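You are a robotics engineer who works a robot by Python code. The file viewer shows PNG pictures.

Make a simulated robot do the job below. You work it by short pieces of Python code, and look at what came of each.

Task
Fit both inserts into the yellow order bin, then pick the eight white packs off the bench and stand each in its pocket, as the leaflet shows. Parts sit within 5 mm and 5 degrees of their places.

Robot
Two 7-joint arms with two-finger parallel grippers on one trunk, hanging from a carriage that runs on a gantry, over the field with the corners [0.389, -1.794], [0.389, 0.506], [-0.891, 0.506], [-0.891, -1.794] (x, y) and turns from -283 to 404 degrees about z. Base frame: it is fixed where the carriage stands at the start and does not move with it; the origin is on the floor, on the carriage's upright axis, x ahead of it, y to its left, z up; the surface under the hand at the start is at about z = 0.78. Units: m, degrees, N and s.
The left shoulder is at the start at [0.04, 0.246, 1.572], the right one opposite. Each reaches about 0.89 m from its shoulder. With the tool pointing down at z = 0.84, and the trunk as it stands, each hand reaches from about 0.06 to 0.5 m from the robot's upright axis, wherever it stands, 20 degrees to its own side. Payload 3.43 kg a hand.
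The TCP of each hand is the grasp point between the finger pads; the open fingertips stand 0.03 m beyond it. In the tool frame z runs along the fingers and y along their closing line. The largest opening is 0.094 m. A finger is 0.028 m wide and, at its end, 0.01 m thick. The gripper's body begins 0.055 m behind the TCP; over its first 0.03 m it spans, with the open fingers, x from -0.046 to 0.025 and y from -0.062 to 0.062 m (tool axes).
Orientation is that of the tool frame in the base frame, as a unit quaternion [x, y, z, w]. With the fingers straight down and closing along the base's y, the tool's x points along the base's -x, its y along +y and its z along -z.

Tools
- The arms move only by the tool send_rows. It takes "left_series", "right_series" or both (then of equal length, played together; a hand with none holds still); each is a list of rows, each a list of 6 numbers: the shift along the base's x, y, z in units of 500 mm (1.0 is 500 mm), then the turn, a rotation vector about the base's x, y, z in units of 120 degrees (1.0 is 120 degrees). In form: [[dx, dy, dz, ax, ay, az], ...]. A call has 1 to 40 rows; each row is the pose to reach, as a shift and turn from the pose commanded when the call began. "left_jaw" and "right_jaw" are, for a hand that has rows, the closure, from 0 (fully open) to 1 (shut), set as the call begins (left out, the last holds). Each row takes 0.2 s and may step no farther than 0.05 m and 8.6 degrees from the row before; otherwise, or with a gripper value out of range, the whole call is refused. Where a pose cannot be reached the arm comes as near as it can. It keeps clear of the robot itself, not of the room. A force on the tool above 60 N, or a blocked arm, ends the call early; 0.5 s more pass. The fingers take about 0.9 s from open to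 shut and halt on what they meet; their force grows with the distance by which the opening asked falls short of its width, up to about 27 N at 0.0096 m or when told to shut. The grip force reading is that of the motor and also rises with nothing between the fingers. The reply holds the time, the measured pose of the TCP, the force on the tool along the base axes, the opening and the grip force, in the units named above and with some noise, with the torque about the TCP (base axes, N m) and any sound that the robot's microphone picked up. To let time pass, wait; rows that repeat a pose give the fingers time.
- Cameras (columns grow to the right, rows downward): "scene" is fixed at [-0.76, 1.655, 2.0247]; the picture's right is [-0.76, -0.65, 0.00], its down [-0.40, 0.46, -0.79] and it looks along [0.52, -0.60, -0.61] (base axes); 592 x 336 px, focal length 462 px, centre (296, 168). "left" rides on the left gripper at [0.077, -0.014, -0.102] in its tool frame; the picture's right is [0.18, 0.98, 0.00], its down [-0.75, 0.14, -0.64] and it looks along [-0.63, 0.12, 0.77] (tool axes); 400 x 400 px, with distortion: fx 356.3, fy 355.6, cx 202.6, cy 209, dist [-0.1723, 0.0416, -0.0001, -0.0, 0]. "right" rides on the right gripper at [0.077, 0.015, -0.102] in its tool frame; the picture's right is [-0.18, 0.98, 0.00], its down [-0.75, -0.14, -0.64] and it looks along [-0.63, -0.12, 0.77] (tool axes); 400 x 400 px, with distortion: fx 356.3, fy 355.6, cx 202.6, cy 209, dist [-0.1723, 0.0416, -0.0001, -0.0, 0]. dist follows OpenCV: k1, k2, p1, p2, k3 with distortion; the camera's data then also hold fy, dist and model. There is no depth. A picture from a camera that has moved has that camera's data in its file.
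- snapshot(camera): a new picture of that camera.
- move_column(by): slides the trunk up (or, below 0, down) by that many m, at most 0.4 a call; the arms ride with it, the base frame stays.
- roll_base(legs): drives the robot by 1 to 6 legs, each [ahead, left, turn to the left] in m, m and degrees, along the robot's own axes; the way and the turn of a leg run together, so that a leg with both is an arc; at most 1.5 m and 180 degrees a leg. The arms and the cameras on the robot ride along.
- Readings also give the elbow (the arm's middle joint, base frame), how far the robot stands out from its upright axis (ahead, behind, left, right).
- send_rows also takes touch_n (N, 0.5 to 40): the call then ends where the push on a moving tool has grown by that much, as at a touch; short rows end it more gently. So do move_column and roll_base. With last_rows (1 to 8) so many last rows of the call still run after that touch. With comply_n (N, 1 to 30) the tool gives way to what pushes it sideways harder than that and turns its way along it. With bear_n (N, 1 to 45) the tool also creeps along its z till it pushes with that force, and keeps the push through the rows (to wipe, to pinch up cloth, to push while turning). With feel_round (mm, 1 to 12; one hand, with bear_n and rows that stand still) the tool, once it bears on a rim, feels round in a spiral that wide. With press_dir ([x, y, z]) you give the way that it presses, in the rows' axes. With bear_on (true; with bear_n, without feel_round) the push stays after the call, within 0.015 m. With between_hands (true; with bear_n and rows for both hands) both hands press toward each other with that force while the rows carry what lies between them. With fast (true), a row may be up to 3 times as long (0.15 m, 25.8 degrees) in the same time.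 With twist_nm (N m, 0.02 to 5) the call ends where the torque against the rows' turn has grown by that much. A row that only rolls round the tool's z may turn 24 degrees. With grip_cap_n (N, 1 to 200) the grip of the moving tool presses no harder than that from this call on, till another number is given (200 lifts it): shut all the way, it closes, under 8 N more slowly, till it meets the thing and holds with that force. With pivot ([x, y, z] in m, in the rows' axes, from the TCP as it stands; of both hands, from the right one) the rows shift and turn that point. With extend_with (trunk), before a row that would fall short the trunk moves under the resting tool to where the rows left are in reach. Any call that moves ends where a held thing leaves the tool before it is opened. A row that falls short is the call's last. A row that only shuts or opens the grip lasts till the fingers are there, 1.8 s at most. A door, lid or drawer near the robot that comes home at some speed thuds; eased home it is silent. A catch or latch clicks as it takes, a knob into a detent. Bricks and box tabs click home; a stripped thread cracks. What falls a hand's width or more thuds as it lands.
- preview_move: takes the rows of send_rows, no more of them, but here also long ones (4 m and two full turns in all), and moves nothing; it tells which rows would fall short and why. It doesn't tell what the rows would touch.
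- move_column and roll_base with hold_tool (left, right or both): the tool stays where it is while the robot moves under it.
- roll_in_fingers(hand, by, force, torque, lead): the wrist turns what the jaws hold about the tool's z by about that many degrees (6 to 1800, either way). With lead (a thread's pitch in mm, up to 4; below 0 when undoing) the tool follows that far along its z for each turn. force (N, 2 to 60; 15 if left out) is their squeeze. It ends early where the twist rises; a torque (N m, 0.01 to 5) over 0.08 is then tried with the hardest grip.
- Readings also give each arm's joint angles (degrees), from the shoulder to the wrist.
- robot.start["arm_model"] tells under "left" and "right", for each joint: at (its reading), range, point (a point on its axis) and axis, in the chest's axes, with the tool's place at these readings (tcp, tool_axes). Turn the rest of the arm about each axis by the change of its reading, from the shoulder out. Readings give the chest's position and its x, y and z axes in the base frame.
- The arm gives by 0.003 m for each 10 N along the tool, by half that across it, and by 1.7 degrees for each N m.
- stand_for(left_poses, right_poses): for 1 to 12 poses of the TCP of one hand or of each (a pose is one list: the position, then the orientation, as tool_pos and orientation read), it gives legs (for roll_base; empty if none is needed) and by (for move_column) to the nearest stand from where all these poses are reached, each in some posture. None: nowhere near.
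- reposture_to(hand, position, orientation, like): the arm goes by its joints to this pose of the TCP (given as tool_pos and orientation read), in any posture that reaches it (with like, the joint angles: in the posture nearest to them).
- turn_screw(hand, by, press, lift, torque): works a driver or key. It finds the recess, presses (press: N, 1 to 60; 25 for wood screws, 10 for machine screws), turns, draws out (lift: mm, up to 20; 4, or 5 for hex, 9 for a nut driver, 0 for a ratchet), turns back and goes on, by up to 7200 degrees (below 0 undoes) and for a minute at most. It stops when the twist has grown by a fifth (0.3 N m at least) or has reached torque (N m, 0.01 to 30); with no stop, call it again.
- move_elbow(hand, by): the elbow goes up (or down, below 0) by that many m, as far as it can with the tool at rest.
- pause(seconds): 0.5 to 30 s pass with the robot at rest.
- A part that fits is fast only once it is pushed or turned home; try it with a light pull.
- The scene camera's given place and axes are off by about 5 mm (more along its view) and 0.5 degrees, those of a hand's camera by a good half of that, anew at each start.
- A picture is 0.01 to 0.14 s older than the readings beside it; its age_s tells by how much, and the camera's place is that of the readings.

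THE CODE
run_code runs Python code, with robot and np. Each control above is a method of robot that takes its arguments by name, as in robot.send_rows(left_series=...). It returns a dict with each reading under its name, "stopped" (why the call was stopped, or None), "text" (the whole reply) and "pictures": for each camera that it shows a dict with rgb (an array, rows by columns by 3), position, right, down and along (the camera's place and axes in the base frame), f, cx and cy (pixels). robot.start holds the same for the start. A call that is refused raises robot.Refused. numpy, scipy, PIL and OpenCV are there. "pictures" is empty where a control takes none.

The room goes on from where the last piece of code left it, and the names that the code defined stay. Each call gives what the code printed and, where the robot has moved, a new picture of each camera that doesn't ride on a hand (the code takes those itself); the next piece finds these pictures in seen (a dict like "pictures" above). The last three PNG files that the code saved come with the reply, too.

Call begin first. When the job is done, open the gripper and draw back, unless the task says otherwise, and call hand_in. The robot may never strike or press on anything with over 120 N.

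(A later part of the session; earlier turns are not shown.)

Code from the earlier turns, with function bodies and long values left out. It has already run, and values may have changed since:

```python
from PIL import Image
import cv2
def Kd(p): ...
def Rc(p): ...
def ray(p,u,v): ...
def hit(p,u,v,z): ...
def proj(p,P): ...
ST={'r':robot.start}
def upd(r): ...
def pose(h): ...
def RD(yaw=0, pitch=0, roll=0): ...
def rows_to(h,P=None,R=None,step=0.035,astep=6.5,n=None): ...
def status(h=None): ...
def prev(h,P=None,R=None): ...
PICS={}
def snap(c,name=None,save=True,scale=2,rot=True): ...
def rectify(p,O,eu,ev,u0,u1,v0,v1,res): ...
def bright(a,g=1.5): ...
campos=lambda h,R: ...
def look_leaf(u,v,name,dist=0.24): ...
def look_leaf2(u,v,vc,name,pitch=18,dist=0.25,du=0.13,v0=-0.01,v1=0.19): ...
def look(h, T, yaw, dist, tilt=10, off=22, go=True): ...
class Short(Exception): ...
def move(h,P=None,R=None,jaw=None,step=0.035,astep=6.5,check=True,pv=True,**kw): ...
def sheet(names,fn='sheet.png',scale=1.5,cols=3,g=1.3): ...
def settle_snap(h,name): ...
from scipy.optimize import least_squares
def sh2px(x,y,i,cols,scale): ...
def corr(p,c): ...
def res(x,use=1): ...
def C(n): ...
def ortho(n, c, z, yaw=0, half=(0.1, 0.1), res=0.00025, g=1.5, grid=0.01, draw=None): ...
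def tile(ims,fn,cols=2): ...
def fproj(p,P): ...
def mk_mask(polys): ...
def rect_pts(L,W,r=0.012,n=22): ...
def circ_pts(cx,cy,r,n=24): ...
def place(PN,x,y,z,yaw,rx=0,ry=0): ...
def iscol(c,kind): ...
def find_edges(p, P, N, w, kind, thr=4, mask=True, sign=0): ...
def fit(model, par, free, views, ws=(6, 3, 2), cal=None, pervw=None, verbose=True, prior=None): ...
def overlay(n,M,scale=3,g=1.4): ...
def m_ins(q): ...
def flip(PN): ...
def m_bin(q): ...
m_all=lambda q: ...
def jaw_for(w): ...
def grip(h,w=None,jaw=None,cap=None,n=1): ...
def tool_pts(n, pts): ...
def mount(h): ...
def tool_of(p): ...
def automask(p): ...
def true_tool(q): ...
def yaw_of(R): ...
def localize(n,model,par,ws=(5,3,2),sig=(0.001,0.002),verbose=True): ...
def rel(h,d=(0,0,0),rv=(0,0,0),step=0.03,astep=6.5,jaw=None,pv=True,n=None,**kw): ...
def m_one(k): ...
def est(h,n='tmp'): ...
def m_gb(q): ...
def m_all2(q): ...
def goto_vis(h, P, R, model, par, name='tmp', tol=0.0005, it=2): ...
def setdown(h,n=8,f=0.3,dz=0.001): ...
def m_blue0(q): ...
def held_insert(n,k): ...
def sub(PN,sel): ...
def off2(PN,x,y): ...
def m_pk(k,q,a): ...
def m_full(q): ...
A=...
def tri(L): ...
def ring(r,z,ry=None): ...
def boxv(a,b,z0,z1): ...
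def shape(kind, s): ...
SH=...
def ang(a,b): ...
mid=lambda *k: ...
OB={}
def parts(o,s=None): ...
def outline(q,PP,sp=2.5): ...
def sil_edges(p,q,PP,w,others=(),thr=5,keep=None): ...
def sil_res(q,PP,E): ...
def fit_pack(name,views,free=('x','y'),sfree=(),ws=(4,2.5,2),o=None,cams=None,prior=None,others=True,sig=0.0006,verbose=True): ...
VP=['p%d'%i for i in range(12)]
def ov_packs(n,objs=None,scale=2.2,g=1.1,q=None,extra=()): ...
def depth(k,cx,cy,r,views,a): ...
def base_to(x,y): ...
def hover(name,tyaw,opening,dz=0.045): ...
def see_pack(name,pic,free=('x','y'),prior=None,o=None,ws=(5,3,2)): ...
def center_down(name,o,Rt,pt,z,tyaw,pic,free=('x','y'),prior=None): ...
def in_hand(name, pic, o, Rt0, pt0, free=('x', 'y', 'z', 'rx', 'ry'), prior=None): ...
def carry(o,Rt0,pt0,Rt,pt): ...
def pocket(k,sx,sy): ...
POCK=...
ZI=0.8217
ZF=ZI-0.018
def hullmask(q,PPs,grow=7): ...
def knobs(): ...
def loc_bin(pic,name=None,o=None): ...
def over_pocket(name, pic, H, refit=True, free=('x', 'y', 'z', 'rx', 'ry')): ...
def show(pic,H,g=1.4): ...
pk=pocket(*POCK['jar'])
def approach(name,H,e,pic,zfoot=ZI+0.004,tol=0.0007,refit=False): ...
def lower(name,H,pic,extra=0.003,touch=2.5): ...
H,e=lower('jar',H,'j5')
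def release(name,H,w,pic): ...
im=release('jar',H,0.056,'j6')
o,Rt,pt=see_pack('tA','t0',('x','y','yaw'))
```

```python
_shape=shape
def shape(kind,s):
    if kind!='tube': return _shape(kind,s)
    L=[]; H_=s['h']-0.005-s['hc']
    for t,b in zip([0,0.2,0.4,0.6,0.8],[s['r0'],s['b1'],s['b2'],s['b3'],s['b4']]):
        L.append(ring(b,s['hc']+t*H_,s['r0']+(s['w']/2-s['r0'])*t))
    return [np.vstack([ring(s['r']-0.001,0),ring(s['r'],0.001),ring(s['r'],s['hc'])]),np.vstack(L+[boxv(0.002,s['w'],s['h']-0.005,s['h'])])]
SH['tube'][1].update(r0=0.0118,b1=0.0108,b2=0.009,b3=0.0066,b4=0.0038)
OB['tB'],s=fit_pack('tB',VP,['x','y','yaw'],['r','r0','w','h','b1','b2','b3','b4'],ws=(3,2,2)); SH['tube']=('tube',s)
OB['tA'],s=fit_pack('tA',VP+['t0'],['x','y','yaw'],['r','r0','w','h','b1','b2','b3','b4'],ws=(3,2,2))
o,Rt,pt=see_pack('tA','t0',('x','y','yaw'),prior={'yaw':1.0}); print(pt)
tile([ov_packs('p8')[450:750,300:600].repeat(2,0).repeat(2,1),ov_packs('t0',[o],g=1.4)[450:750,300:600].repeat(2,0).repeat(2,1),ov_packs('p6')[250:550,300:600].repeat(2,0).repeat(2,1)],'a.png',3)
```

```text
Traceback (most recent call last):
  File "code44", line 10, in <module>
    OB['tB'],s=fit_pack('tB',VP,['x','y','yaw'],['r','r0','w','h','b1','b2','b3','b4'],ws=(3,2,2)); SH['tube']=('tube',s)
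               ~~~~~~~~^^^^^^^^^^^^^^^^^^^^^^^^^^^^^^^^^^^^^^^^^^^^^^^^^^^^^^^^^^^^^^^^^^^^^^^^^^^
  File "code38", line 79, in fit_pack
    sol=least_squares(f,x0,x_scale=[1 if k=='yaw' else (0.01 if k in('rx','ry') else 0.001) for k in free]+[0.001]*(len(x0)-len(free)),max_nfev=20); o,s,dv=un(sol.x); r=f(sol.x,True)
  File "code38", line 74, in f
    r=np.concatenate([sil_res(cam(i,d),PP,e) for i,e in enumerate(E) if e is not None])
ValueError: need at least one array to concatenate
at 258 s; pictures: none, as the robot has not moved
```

```python
def fit_pack(name,views,free=('x','y'),sfree=(),ws=(4,2.5,2),o=None,cams=None,prior=None,others=True,sig=0.0006,verbose=True):
    o=dict(o or OB[name]); s=dict(SH[o['sh']][1]); Q0=cams or [C(n) for n in views]; dv=np.zeros((len(views),3)); o0=dict(o); s0=dict(s)
    oth=[parts(v) for k,v in OB.items() if k!=name] if others else []
    def cam(i,d): q=dict(Q0[i]); q['position']=Q0[i]['position']+d[i]; return q
    pri={k:{'yaw':10,'rx':0.1,'ry':0.1}.get(k,0.01) for k in free}; pri.update(prior or {})
    for w in ws:
        PP=parts(o,s); E=[sil_edges(PICS[n],cam(i,dv),PP,w,oth) for i,n in enumerate(views)]
        def un(x):
            oo=dict(o); oo.update(zip(free,x)); s2=dict(s); s2.update(zip(sfree,x[len(free):])); return oo,s2,x[len(free)+len(sfree):].reshape(-1,3)
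        def f(x,raw=False):
            oo,s2,d=un(x); PP=parts(oo,s2)
            r=np.concatenate([sil_res(cam(i,d),PP,e) for i,e in enumerate(E) if e is not None])
            if raw: return r
            ex=[(oo[k]-o0[k])/v for k,v in pri.items()]+[(s2[k]-s0[k])/0.0008 for k in sfree]
            return np.concatenate([np.sign(r)*np.sqrt(np.log1p(r*r/0.25)),d.ravel()/sig*2,ex])
        x0=np.concatenate([[o[k] for k in free],[s[k] for k in sfree],dv.ravel()])
        sol=least_squares(f,x0,x_scale=[1 if k=='yaw' else (0.01 if k in('rx','ry') else 0.001) for k in free]+[0.001]*(len(x0)-len(free)),max_nfev=20); o,s,dv=un(sol.x); r=f(sol.x,True)
    if verbose: print(name,'n',len(r),'med %.2f'%np.median(np.abs(r)),{k:round(float(o[k]),4) for k in free},{k:round(float(s[k]),4) for k in sfree})
    return o,s
print(SH['tube'],OB['tB'])
OB['tB'],s=fit_pack('tB',VP,['x','y','yaw'],['r','r0','w','h','b1','b2','b3','b4'],ws=(3,2,2)); SH['tube']=('tube',s)
OB['tA'],s=fit_pack('tA',VP+['t0'],['x','y','yaw'],['r','r0','w','h','b1','b2','b3','b4'],ws=(3,2,2))
o,Rt,pt=see_pack('tA','t0',('x','y','yaw'),prior={'yaw':1.0}); print(pt)
tile([ov_packs('p8')[450:750,300:600].repeat(2,0).repeat(2,1),ov_packs('t0',[o],g=1.4)[450:750,300:600].repeat(2,0).repeat(2,1),ov_packs('p6')[250:550,300:600].repeat(2,0).repeat(2,1)],'a.png',3)
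```

```text
('tube', {'r': np.float64(0.011718009129734022), 'hc': 0.014, 'w': np.float64(0.035057481367787684), 'h': 0.081, 'r0': 0.0118, 'b1': 0.0108, 'b2': 0.009, 'b3': 0.0066, 'b4': 0.0038}) {'sh': 'tube', 'x': np.float64(0.48583661640105513), 'y': np.float64(0.14755987570718693), 'z': 0.779, 'yaw': np.float64(-28.71502842057211), 'rx': 0.0, 'ry': 0.0}
tB n 471 med 0.16 {'x': 0.4858, 'y': 0.1476, 'yaw': -28.7982} {'r': 0.012, 'r0': 0.0116, 'w': 0.0348, 'h': 0.0811, 'b1': 0.0109, 'b2': 0.0096, 'b3': 0.0066, 'b4': 0.0038}
tA n 272 med 0.15 {'x': 0.2533, 'y': 0.0212, 'yaw': -62.7868} {'r': 0.0121, 'r0': 0.0117, 'w': 0.035, 'h': 0.0807, 'b1': 0.0113, 'b2': 0.0096, 'b3': 0.0066, 'b4': 0.0038}
tA n 73 med 0.34 {'x': 0.2524, 'y': 0.0211, 'yaw': -64.8681} {}
[0.2534 0.0209 0.9024]
at 258 s; pictures: scene, a.png
```

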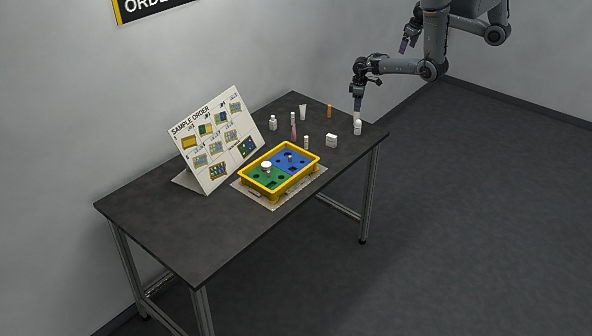

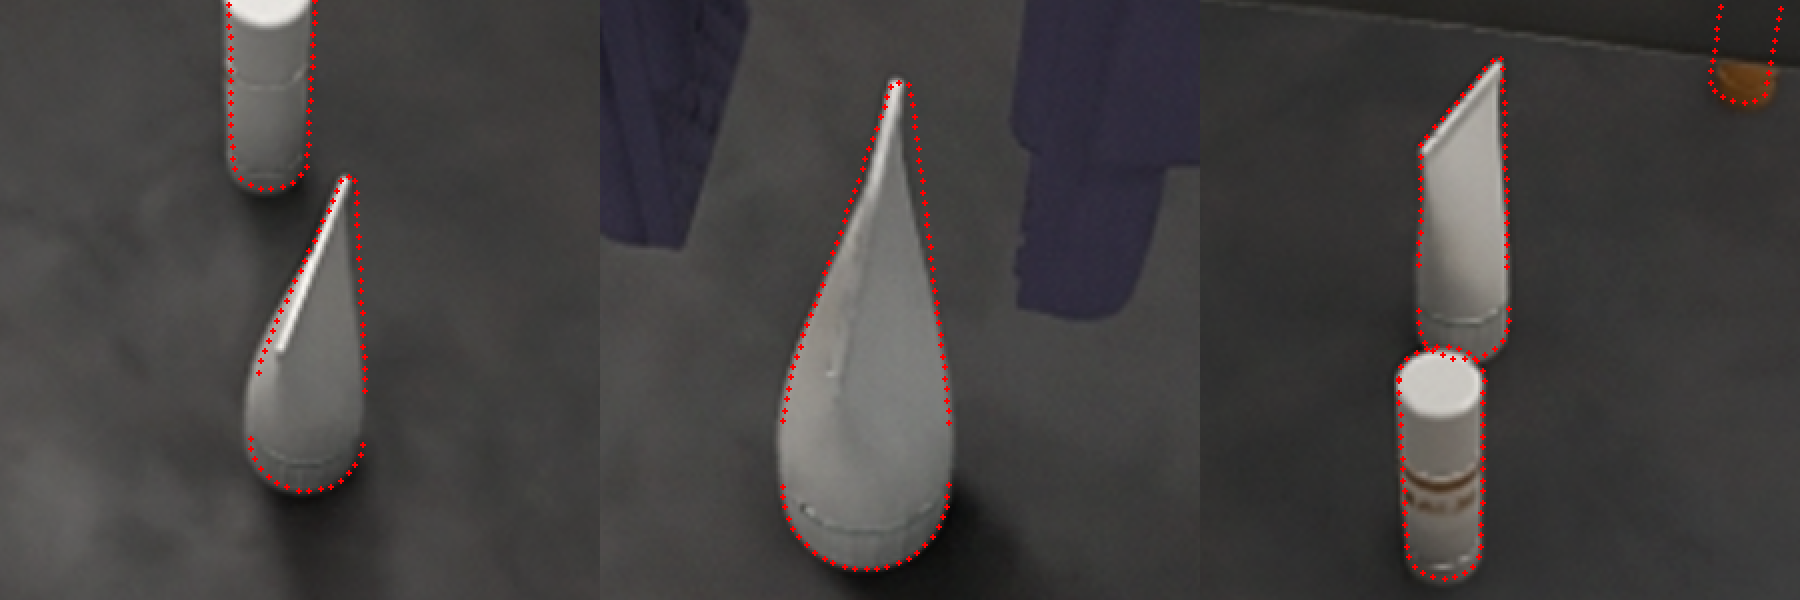

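```python
o['yaw']=OB['tA']['yaw']
o,Rt,pt=center_down('tA',o,Rt,pt,0.866,27.2,'t1')
def fine(name,o,Rt,pt,pic,tyaw,tol=0.0005,free=('x','y'),prior=None):
    a=np.radians(tyaw); ey=np.array([-np.sin(a),np.cos(a)]); ex=np.array([np.cos(a),np.sin(a)])
    for i in range(4):
        d=np.array([o['x']-pt[0],o['y']-pt[1]]); print('  off along/across mm %.2f %.2f z %.4f'%(1000*d@ex,1000*d@ey,pt[2]))
        if abs(d@ey)<tol and abs(d@ex)<0.0012: break
        rel('left',[d[0]*0.8,d[1]*0.8,0]); o,Rt,pt=see_pack(name,pic,free,prior,o=o)
    return o,Rt,pt
o,Rt,pt=fine('tA',o,Rt,pt,'t1',27.2)
grip('left',jaw=1,cap=10); status('left')
settle_snap('left','t2')
tile([ov_packs('t1',[o],g=1.5),ov_packs('t2',[o],g=1.5,q=C('t1'))],'a.png')
```

```text
tA n 73 med 0.43 {'x': 0.253, 'y': 0.0213} {}
 at [0.2522 0.0225 0.8689] pack-tool mm 0.8072433909599441 -1.2535652445188963 yaw 26.981900583689253
  off along/across mm 0.14 -1.48 z 0.8689
tA n 70 med 0.50 {'x': 0.253, 'y': 0.0208} {}
  off along/across mm -0.12 -0.43 z 0.8690
left pos [0.2537 0.0222 0.8688] yaw 26.9 z [-0.0015 -0.0024 -1.    ] F [0.1, -0.7, 0.2] M [0.0, -0.02, 0.02] w 0.0101 gf 13.0 q [-10.5, -9.0, -3.5, 81.8, 27.9, -69.5, 2.7]
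base [-0.0848, -0.168, -0.2] chest [-0.0815, -0.1682, 1.5372] t 264.2
at 265 s; pictures: scene, a.png
```

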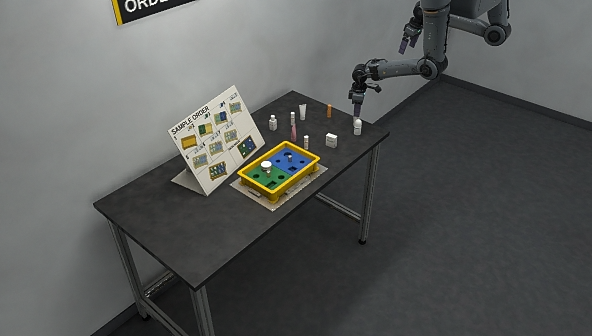

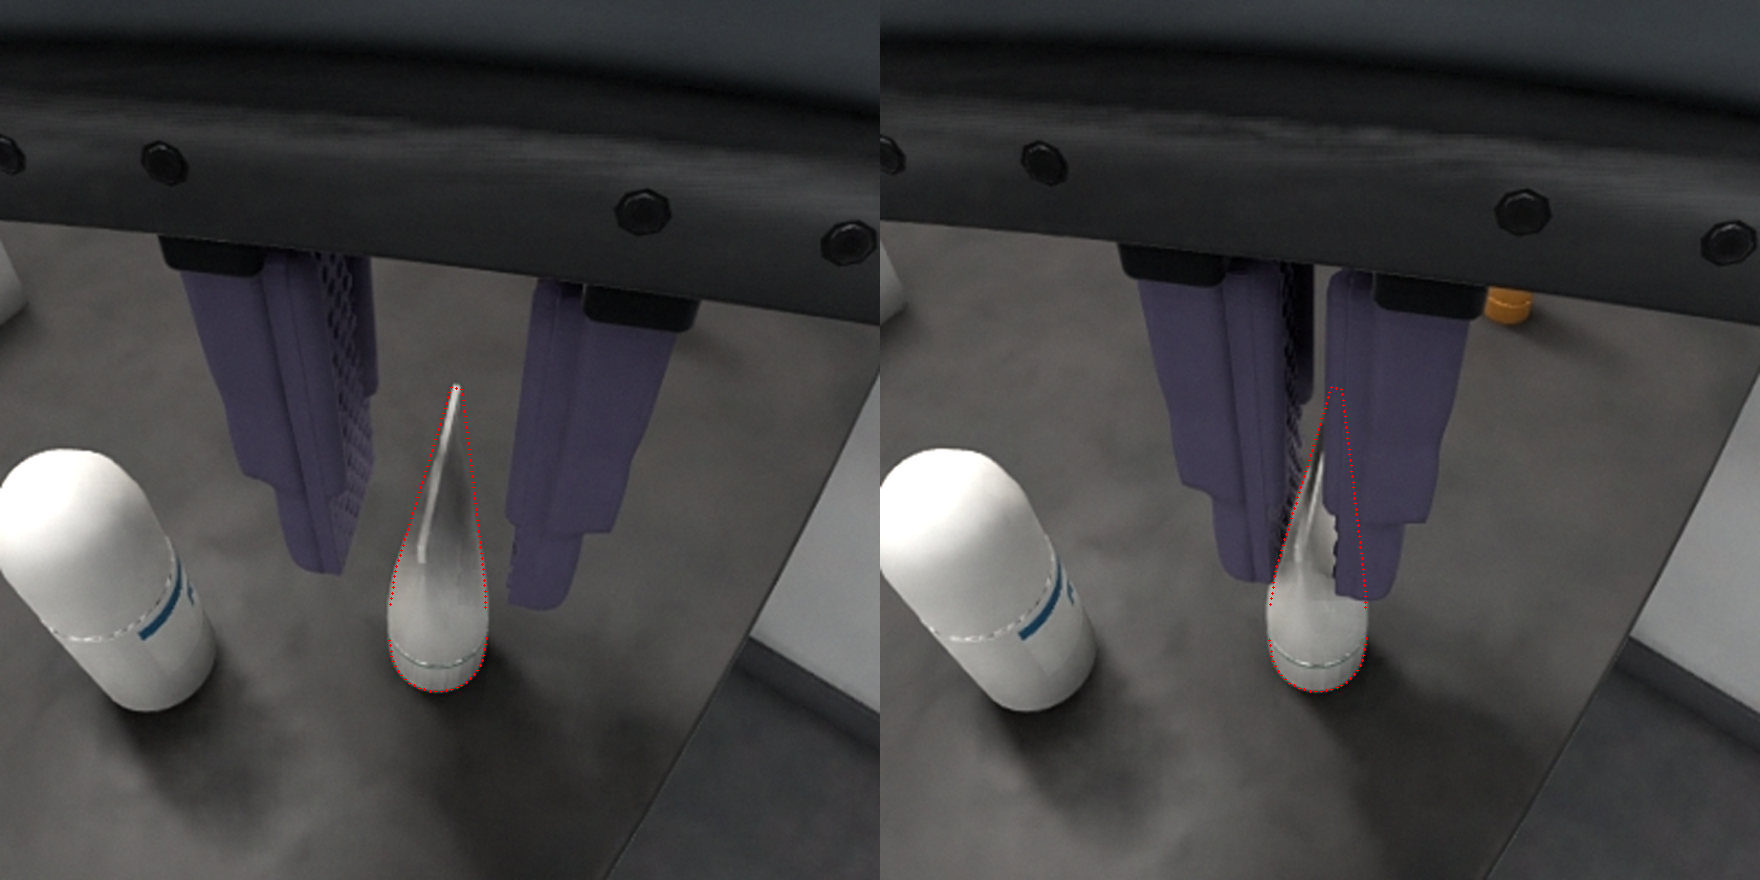

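```python
H=(o,Rt,pt)
rel('left',[0,0,0.012],step=0.004)
upd(robot.pause(seconds=2))
o2,Rt2,pt2=in_hand('tA','t3',o,Rt,pt); status('left')
crop=lambda im:im[300:760,220:680].repeat(2,0).repeat(2,1)
tile([crop(ov_packs('t2',[],g=1.5)),crop(ov_packs('t3',[o2],g=1.5))],'a.png')
```

```text
tA n 34 med 0.09 {'x': 0.2528, 'y': 0.0225, 'z': 0.79, 'rx': -0.022, 'ry': -0.0218} {}
 foot-tool mm [  0.0838  -0.4463 -89.8425] tilt deg [-1.2586 -1.2463] yaw-tool -89.69
left pos [0.2531 0.0217 0.8792] yaw 26.9 z [-0.0015 -0.0024 -1.    ] F [-0.7, 0.2, -0.7] M [0.02, 0.01, 0.02] w 0.01 gf 12.9 q [-11.1, -8.2, -4.9, 84.2, 29.3, -71.5, 2.5]
base [-0.0848, -0.168, -0.2] chest [-0.0815, -0.1682, 1.5372] t 268.1
at 268 s; pictures: scene, a.png
```

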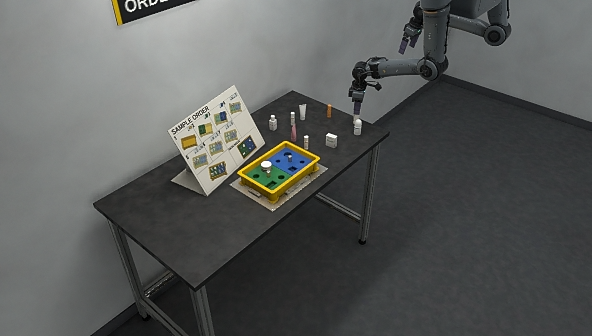

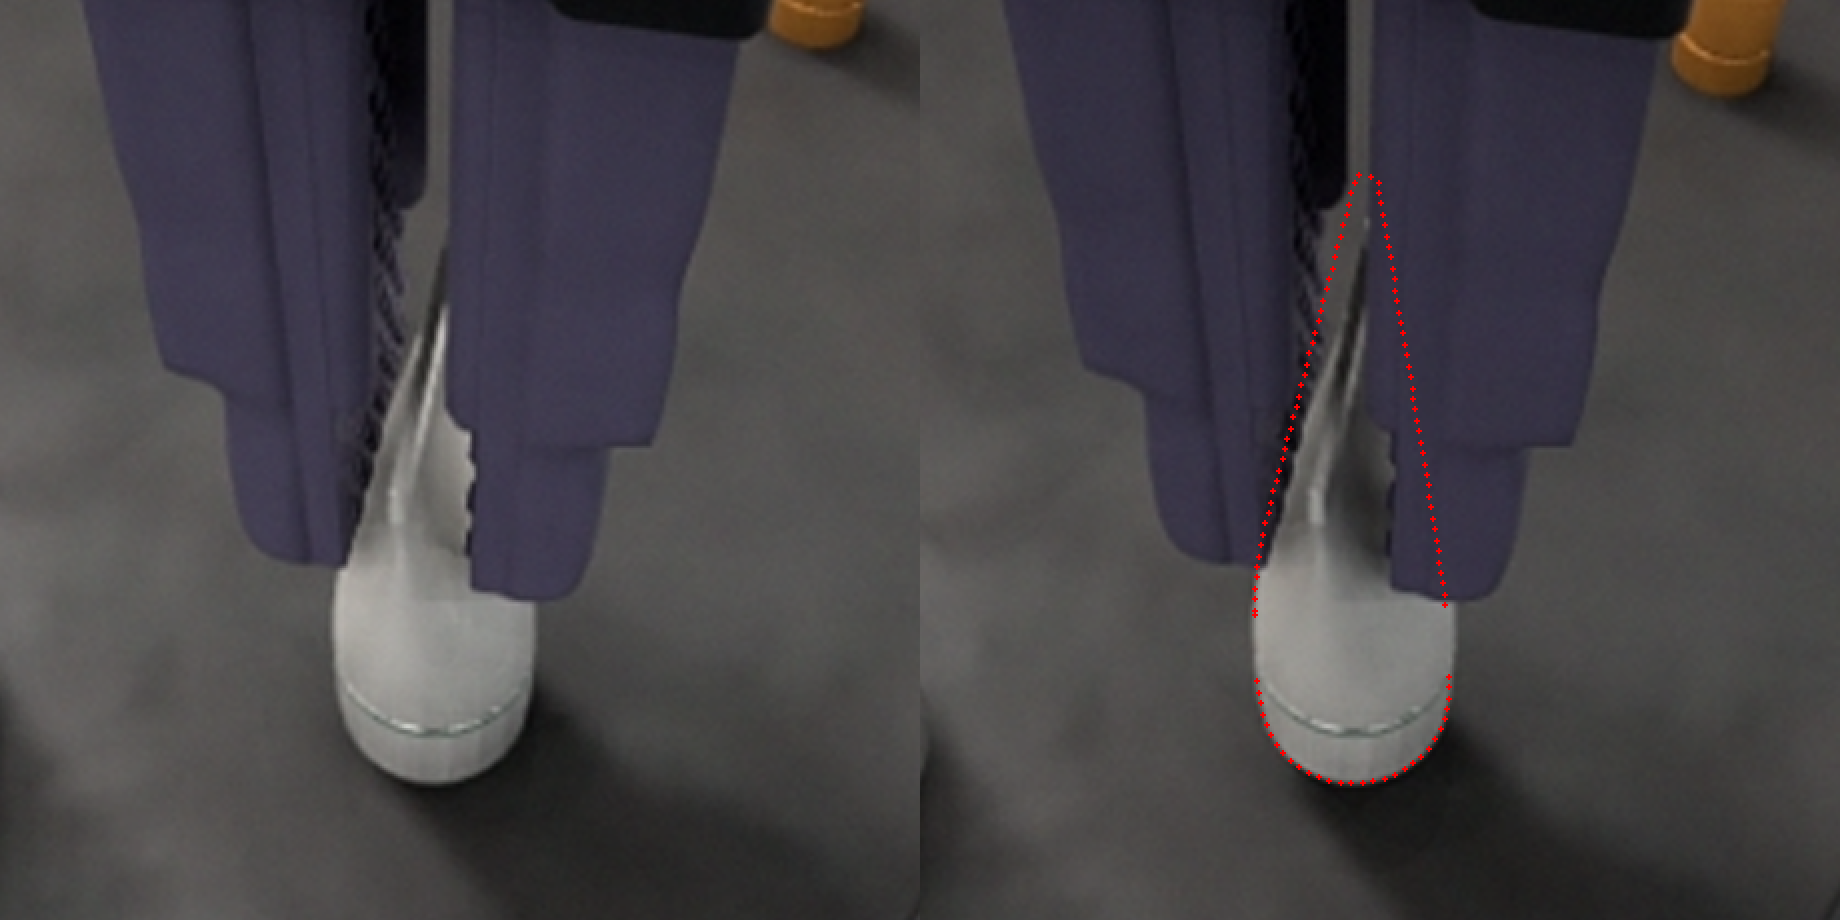

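```python
ZF=0.805; OB['jar']['z']=ZF
H=(carry(o,Rt,pt,Rt2,pt2),Rt2,pt2)
rel('left',[0,0,0.11],step=0.02)
base_to(-0.08,0.30)
pk=pocket(*POCK['tA'])
move('left',[pk[0],pk[1],0.99],RD(89.7),step=0.02,astep=5)
move('left',[pk[0],pk[1],0.932],RD(89.7),step=0.015); status('left')
H2,e=over_pocket('tA','t4',H,free=('x','y'))
tile([show('t4',H2),crop(ov_packs('t4',[],g=1.5))[:880,:880]],'a.png')
```

```text
left pos [0.309  0.6553 0.9319] yaw 89.7 z [ 0.0028 -0.     -1.    ] F [0.1, -0.1, 0.2] M [-0.01, -0.03, -0.03] w 0.01 gf 12.3 q [3.1, -7.5, 18.9, 82.2, 48.4, -79.0, 23.6]
base [-0.077, 0.2975, -0.5] chest [-0.0784, 0.2963, 1.5383] t 277.1
 tool [0.3086 0.6552 0.9313] foot z 0.8413 to pocket mm [ 0.994  -2.4049] (refit moved [-0.0851 -0.0374  0.    ] ) tilt [ 0.2134 -0.0029] yaw -0.04 F [0.1, -0.5, -0.2]
at 278 s; pictures: scene, a.png
```

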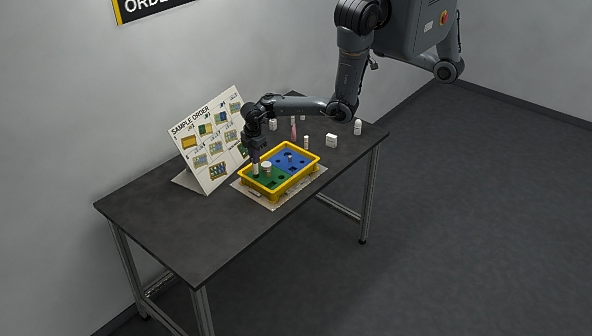

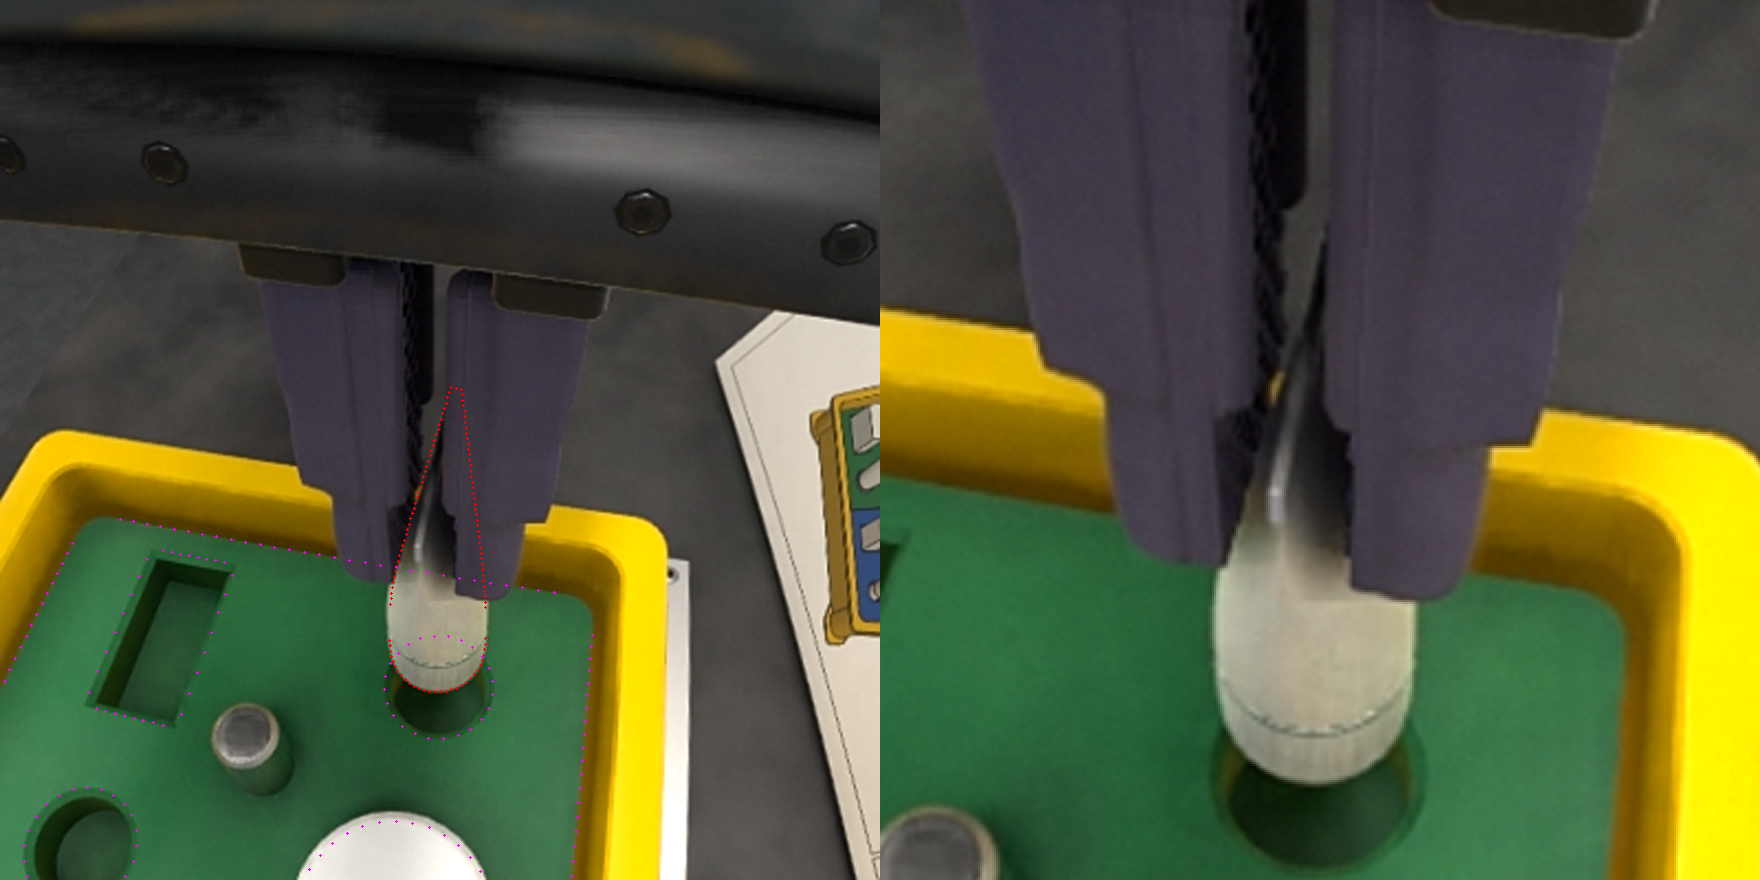

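```python
H,e=approach('tA',H2,e,'t5')
H,e=lower('tA',H,'t6',touch=2)
tile([show('t5',H),show('t6',H)],'a.png')
```

```text
tool [0.309  0.6527 0.915 ] foot z 0.8250 to pocket mm [0.764 0.179] (refit moved [0. 0. 0.] ) tilt [0.1383 0.0538] yaw -0.02 F [0.3, 0.4, -0.9]
 tool [0.3103 0.6526 0.9149] foot z 0.8249 to pocket mm [-0.6275  0.2692] (refit moved [0. 0. 0.] ) tilt [0.1331 0.0412] yaw -0.03 F [0.0, 0.7, 0.3]
STOPPED: stopped in row 12 (left hand): the force on the tool changed by as much as was asked; the commanded pose now lies on the row's line, as far along as the tool got
 tool [0.3102 0.6523 0.8954] foot z 0.8055 to pocket mm [-0.681   0.5531] (refit moved [0. 0. 0.] ) tilt [ 0.1559 -0.0668] yaw -0.07 F [1.1, 0.4, 0.6]
 foot over pocket floor mm 0.5 w 0.01
at 283 s; pictures: scene, a.png
```

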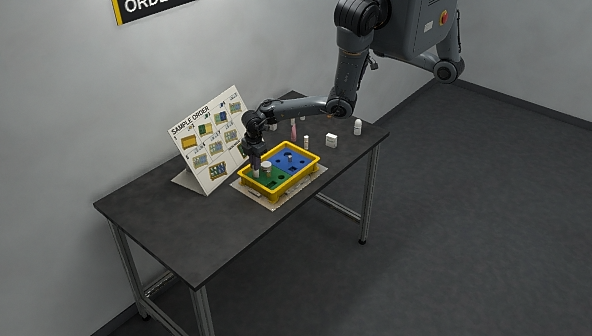

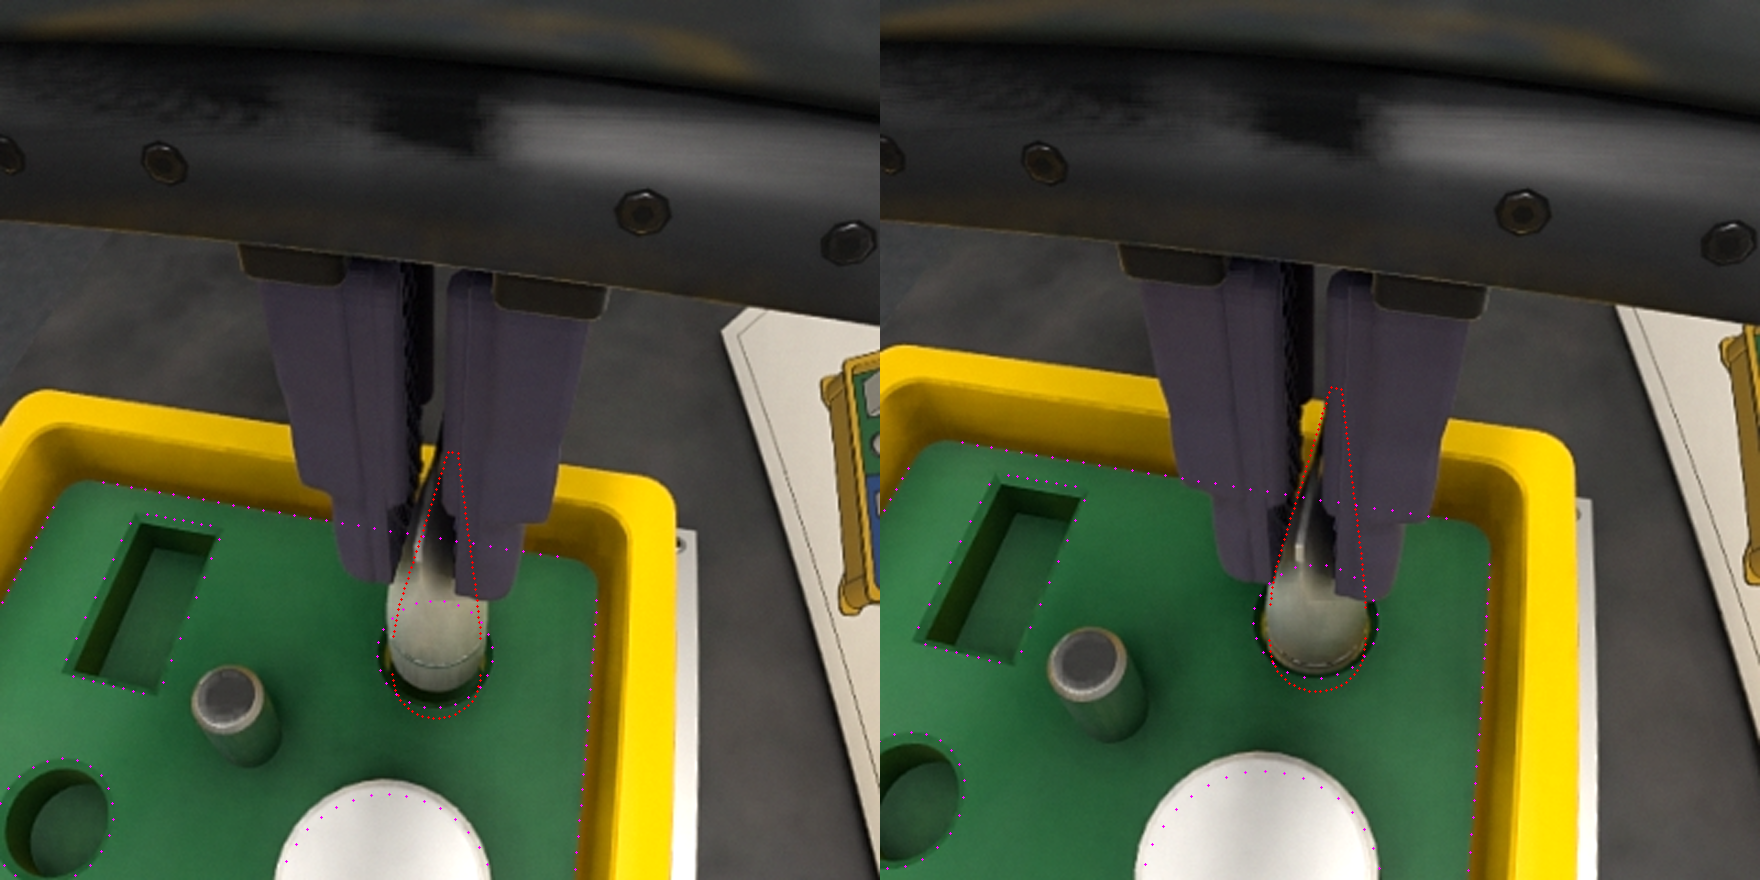

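```python
im=release('tA',H,0.028,'t7')
base_to(0.05,-0.03)
hover('tB',61.2,0.03)
o,Rt,pt=see_pack('tB','u0'); status('left')
o,Rt,pt=center_down('tB',o,Rt,pt,0.867,61.2,'u1')
o,Rt,pt=fine('tB',o,Rt,pt,'u1',61.2)
tile([im,ov_packs('u1',[o],g=1.4)],'a.png')
```

```text
tB n 70 med 0.41 {'x': 0.4858, 'y': 0.1481} {}
left pos [0.4826 0.149  0.9045] yaw 61.2 z [ 0.0048 -0.0041 -1.    ] F [-0.1, -0.6, -0.1] M [0.02, 0.02, -0.01] w 0.0305 gf 0.0 q [5.4, -11.3, -2.0, 71.3, 40.2, -73.0, 26.3]
base [0.0471, -0.0351, -1.2] chest [0.0486, -0.0339, 1.5381] t 292.8
tB n 81 med 0.59 {'x': 0.4853, 'y': 0.146} {}
 at [0.4863 0.1471 0.8658] pack-tool mm -0.941238503620212 -1.0941949893900904 yaw 61.40887470923331
  off along/across mm -1.41 0.30 z 0.8658
tB n 76 med 0.51 {'x': 0.4864, 'y': 0.1472} {}
  off along/across mm 0.37 0.53 z 0.8672
tB n 77 med 0.50 {'x': 0.4864, 'y': 0.1472} {}
  off along/across mm 0.34 0.52 z 0.8672
tB n 82 med 0.58 {'x': 0.4864, 'y': 0.1484} {}
  off along/across mm 0.24 -0.28 z 0.8678
at 299 s; pictures: scene, a.png
```

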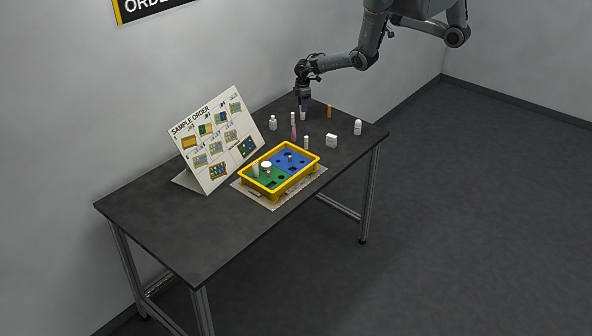

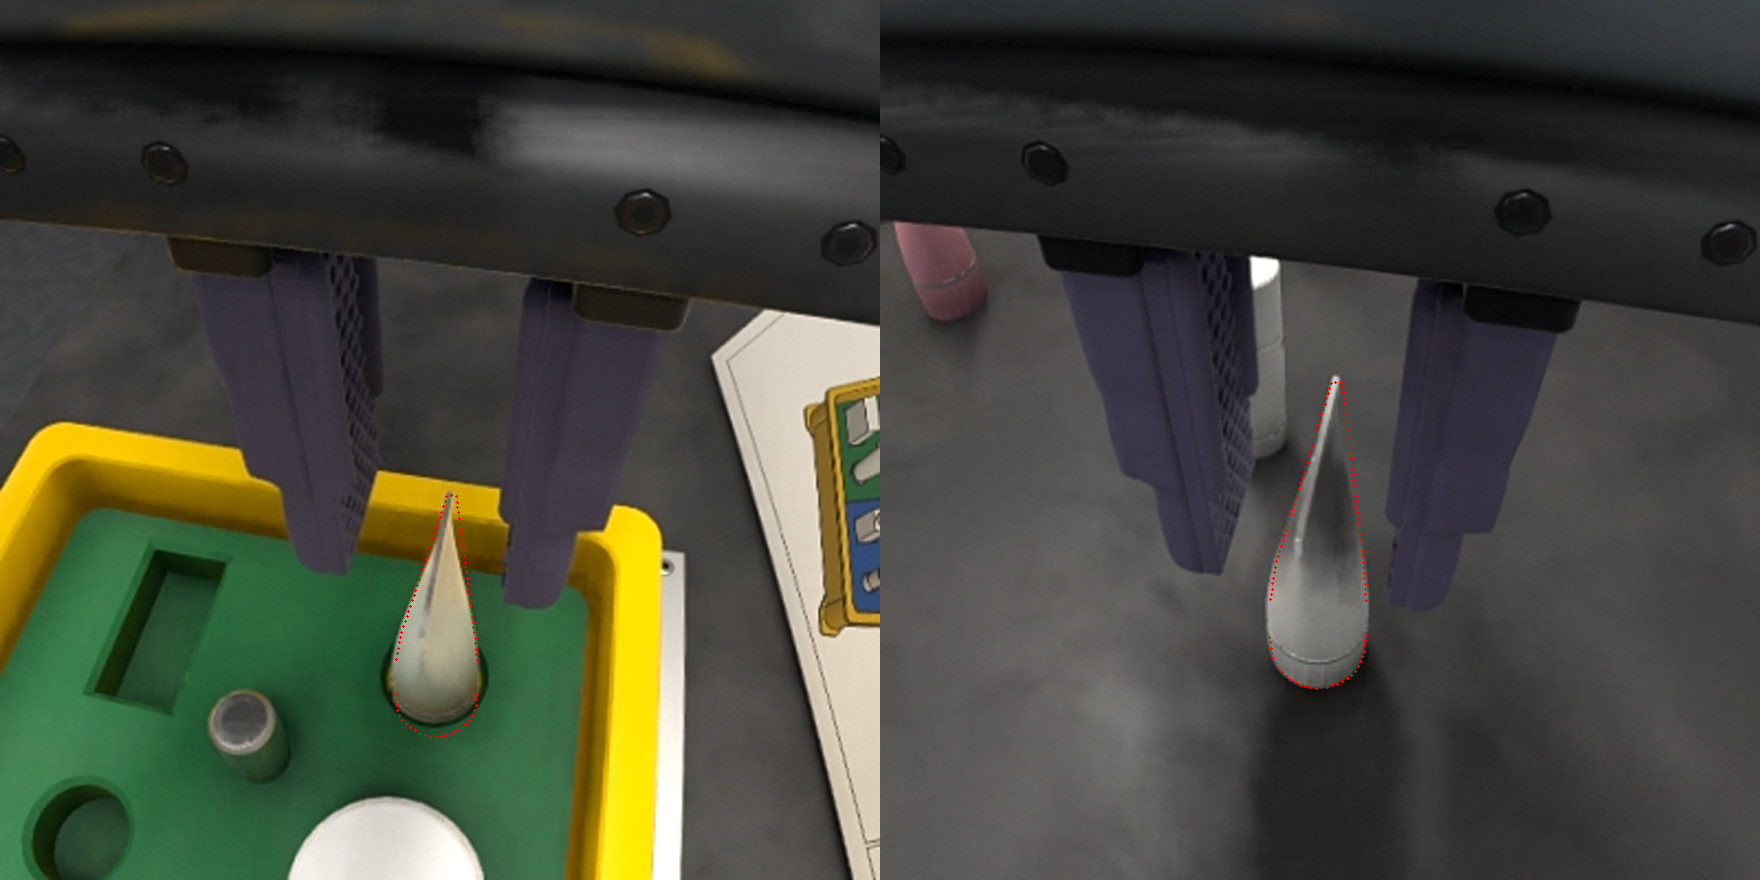

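```python
grip('left',jaw=1,cap=10); status('left')
settle_snap('left','u2')
rel('left',[0,0,0.012],step=0.004)
upd(robot.pause(seconds=1))
o2,Rt2,pt2=in_hand('tB','u3',o,Rt,pt,free=('x','y')); status('left')
tile([crop(ov_packs('u2',[],g=1.5)),crop(ov_packs('u3',[o2],g=1.5))],'a.png')
```

```text
left pos [0.4858 0.1475 0.8657] yaw 61.4 z [-0.0034 -0.002  -1.    ] F [0.5, -0.2, -0.6] M [-0.02, 0.01, 0.01] w 0.0114 gf 11.4 q [7.9, -10.8, 1.2, 61.8, 28.9, -67.2, 35.8]
base [0.0471, -0.0351, -1.2] chest [0.0486, -0.0339, 1.5376] t 301.0
tB n 32 med 0.12 {'x': 0.4857, 'y': 0.1476} {}
 foot-tool mm [ -0.0006   0.1482 -88.7769] tilt deg [-0.0124  0.1521] yaw-tool -90.23
left pos [0.4869 0.1473 0.8778] yaw 61.4 z [-0.0034 -0.002  -1.    ] F [0.2, 1.0, 0.0] M [-0.03, 0.01, -0.01] w 0.0114 gf 11.4 q [6.9, -10.4, -0.4, 65.0, 30.6, -69.7, 35.2]
base [0.0471, -0.0351, -1.2] chest [0.0486, -0.0339, 1.5376] t 304.0
at 304 s; pictures: scene, a.png
```

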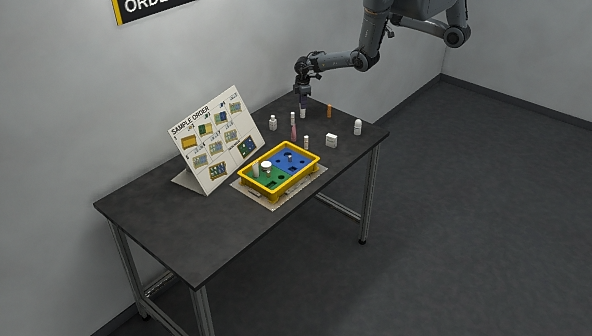

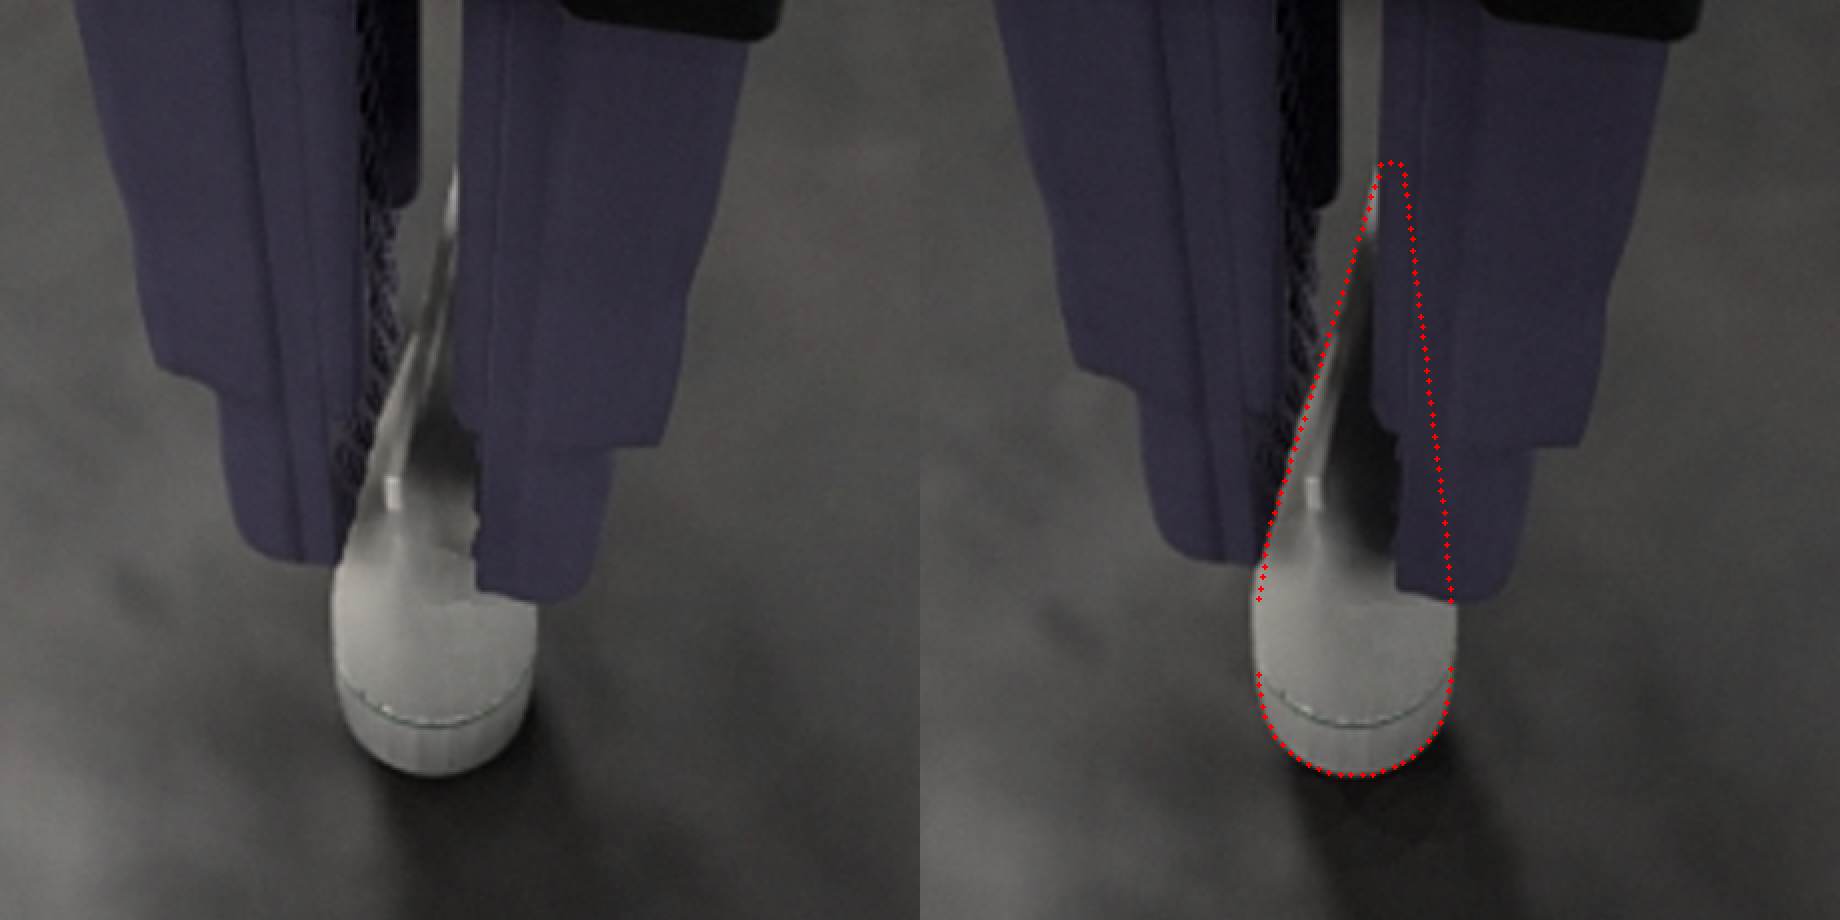

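```python
def base_to(x,y):
    c=ST['r']['chest position']; hd=ST['r']['robot x, y, heading'][2]
    upd(robot.roll_base(legs=[[x-c[0],y-c[1],-hd if abs(hd)>0.8 else 0]]))
o2['z']+=0.001
H=(o2,Rt2,pt2)
rel('left',[0,0,0.118],step=0.02)
base_to(-0.11,0.28)
pk=pocket(*POCK['tB'])
move('left',[pk[0],pk[1],0.995],RD(90.2),step=0.02,astep=5)
move('left',[pk[0],pk[1],0.93],RD(90.2),step=0.015); status('left')
H,e=over_pocket('tB','u4',H,free=('x','y'))
H,e=approach('tB',H,e,'u5')
Image.fromarray(show('u5',H)).save('a.png')
```

```text
left pos [0.2293 0.5912 0.931 ] yaw 90.2 z [ 0.0028  0.     -1.    ] F [0.5, 1.0, 0.1] M [0.0, 0.0, 0.03] w 0.0114 gf 11.7 q [-8.9, -9.8, 10.0, 93.2, 46.6, -78.9, 32.8]
base [-0.1049, 0.2895, -0.5] chest [-0.104, 0.2879, 1.5377] t 311.8
 tool [0.2289 0.5921 0.9299] foot z 0.8421 to pocket mm [-1.529  -1.3924] (refit moved [-0.0031 -0.3855  0.    ] ) tilt [ 0.3038 -0.3113] yaw -0.10 F [-0.2, 0.4, 0.1]
 tool [0.2268 0.59   0.9139] foot z 0.8261 to pocket mm [0.551  0.7575] (refit moved [0. 0. 0.] ) tilt [ 0.3016 -0.2789] yaw -0.03 F [-0.3, -0.2, -0.1]
 tool [0.2269 0.5913 0.9136] foot z 0.8259 to pocket mm [ 0.4775 -0.7461] (refit moved [0. 0. 0.] ) tilt [ 0.4136 -0.2557] yaw -0.09 F [-1.1, -0.4, 0.0]
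 tool [0.2277 0.5921 0.9136] foot z 0.8258 to pocket mm [-0.2941 -1.4269] (refit moved [0. 0. 0.] ) tilt [ 0.3355 -0.2968] yaw -0.07 F [-1.0, -0.5, -0.4]
 tool [0.2276 0.5908 0.9127] foot z 0.8249 to pocket mm [-0.2608 -0.0243] (refit moved [0. 0. 0.] ) tilt [ 0.2486 -0.2887] yaw -0.05 F [-0.7, -0.1, 0.8]
at 317 s; pictures: scene, a.png
```

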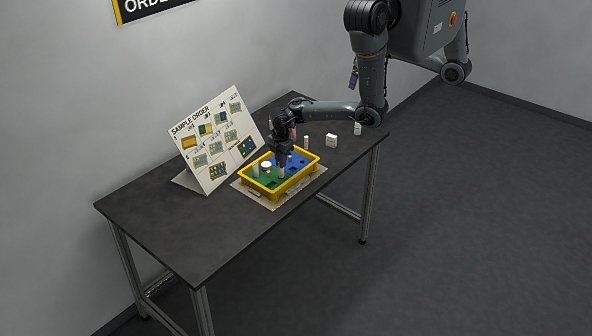

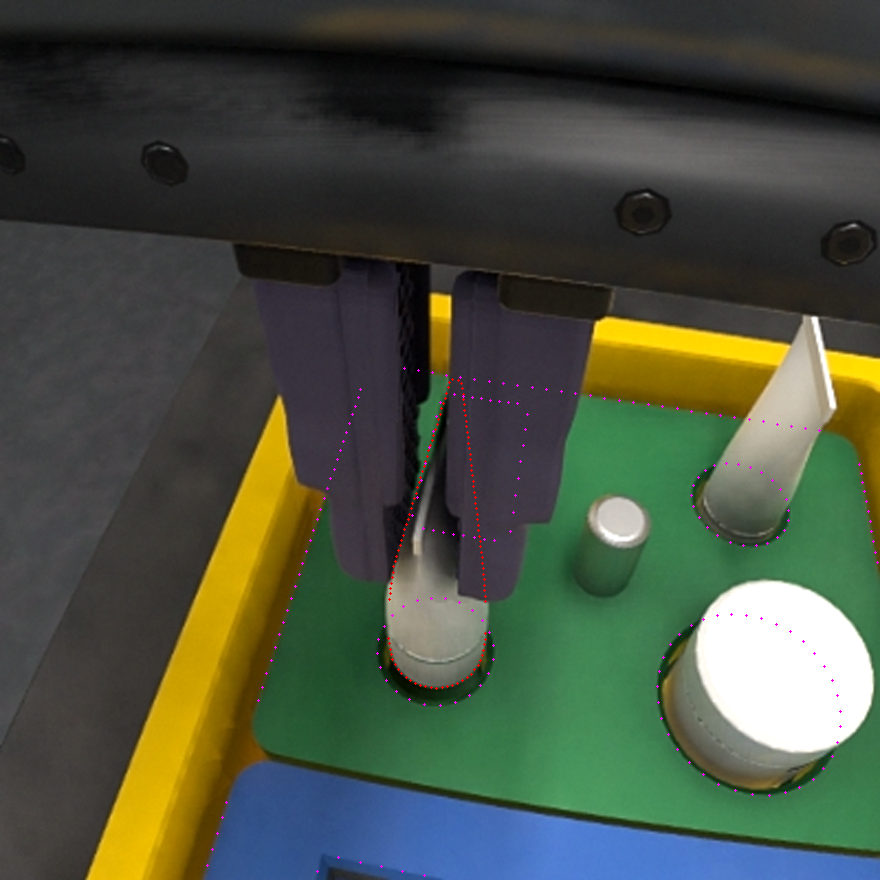

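```python
H,e=lower('tB',H,'u6',touch=2)
assert abs(H[0]['z']-ZF)<0.002
im=release('tB',H,0.028,'u7')
move('left',[0.228,0.52,0.98],RD(7.7))
base_to(-0.11,0.03)
hover('box',7.7,0.042)
o,Rt,pt=see_pack('box','x0',('x','y','z','yaw'),prior={'z':0.001}); print(pt,yaw_of(Rt)); status('left')
tile([im,ov_packs('x0',[o],g=1.4)],'a.png')
```

```text
STOPPED: stopped in row 12 (left hand): the force on the tool changed by as much as was asked; the commanded pose now lies on the row's line, as far along as the tool got
 tool [0.2281 0.5899 0.8928] foot z 0.8050 to pocket mm [-0.6334  0.8246] (refit moved [0. 0. 0.] ) tilt [ 0.2634 -0.2558] yaw -0.06 F [0.2, -0.1, -0.1]
 foot over pocket floor mm 0.0 w 0.0114
box n 133 med 0.17 {'x': 0.2407, 'y': 0.2347, 'z': 0.7804, 'yaw': -82.1109} {}
[0.2391 0.2371 0.8801] 7.642586041681614
left pos [0.2406 0.2381 0.8785] yaw 7.7 z [-0.0019 -0.0021 -1.    ] F [0.4, 0.5, -0.7] M [-0.01, 0.01, 0.02] w 0.0422 gf 0.0 q [-9.9, -1.4, -6.0, 83.8, 8.5, -74.0, 5.5]
base [-0.1079, 0.0329, 0.0] chest [-0.1114, 0.0332, 1.5378] t 331.6
at 332 s; pictures: scene, a.png
```

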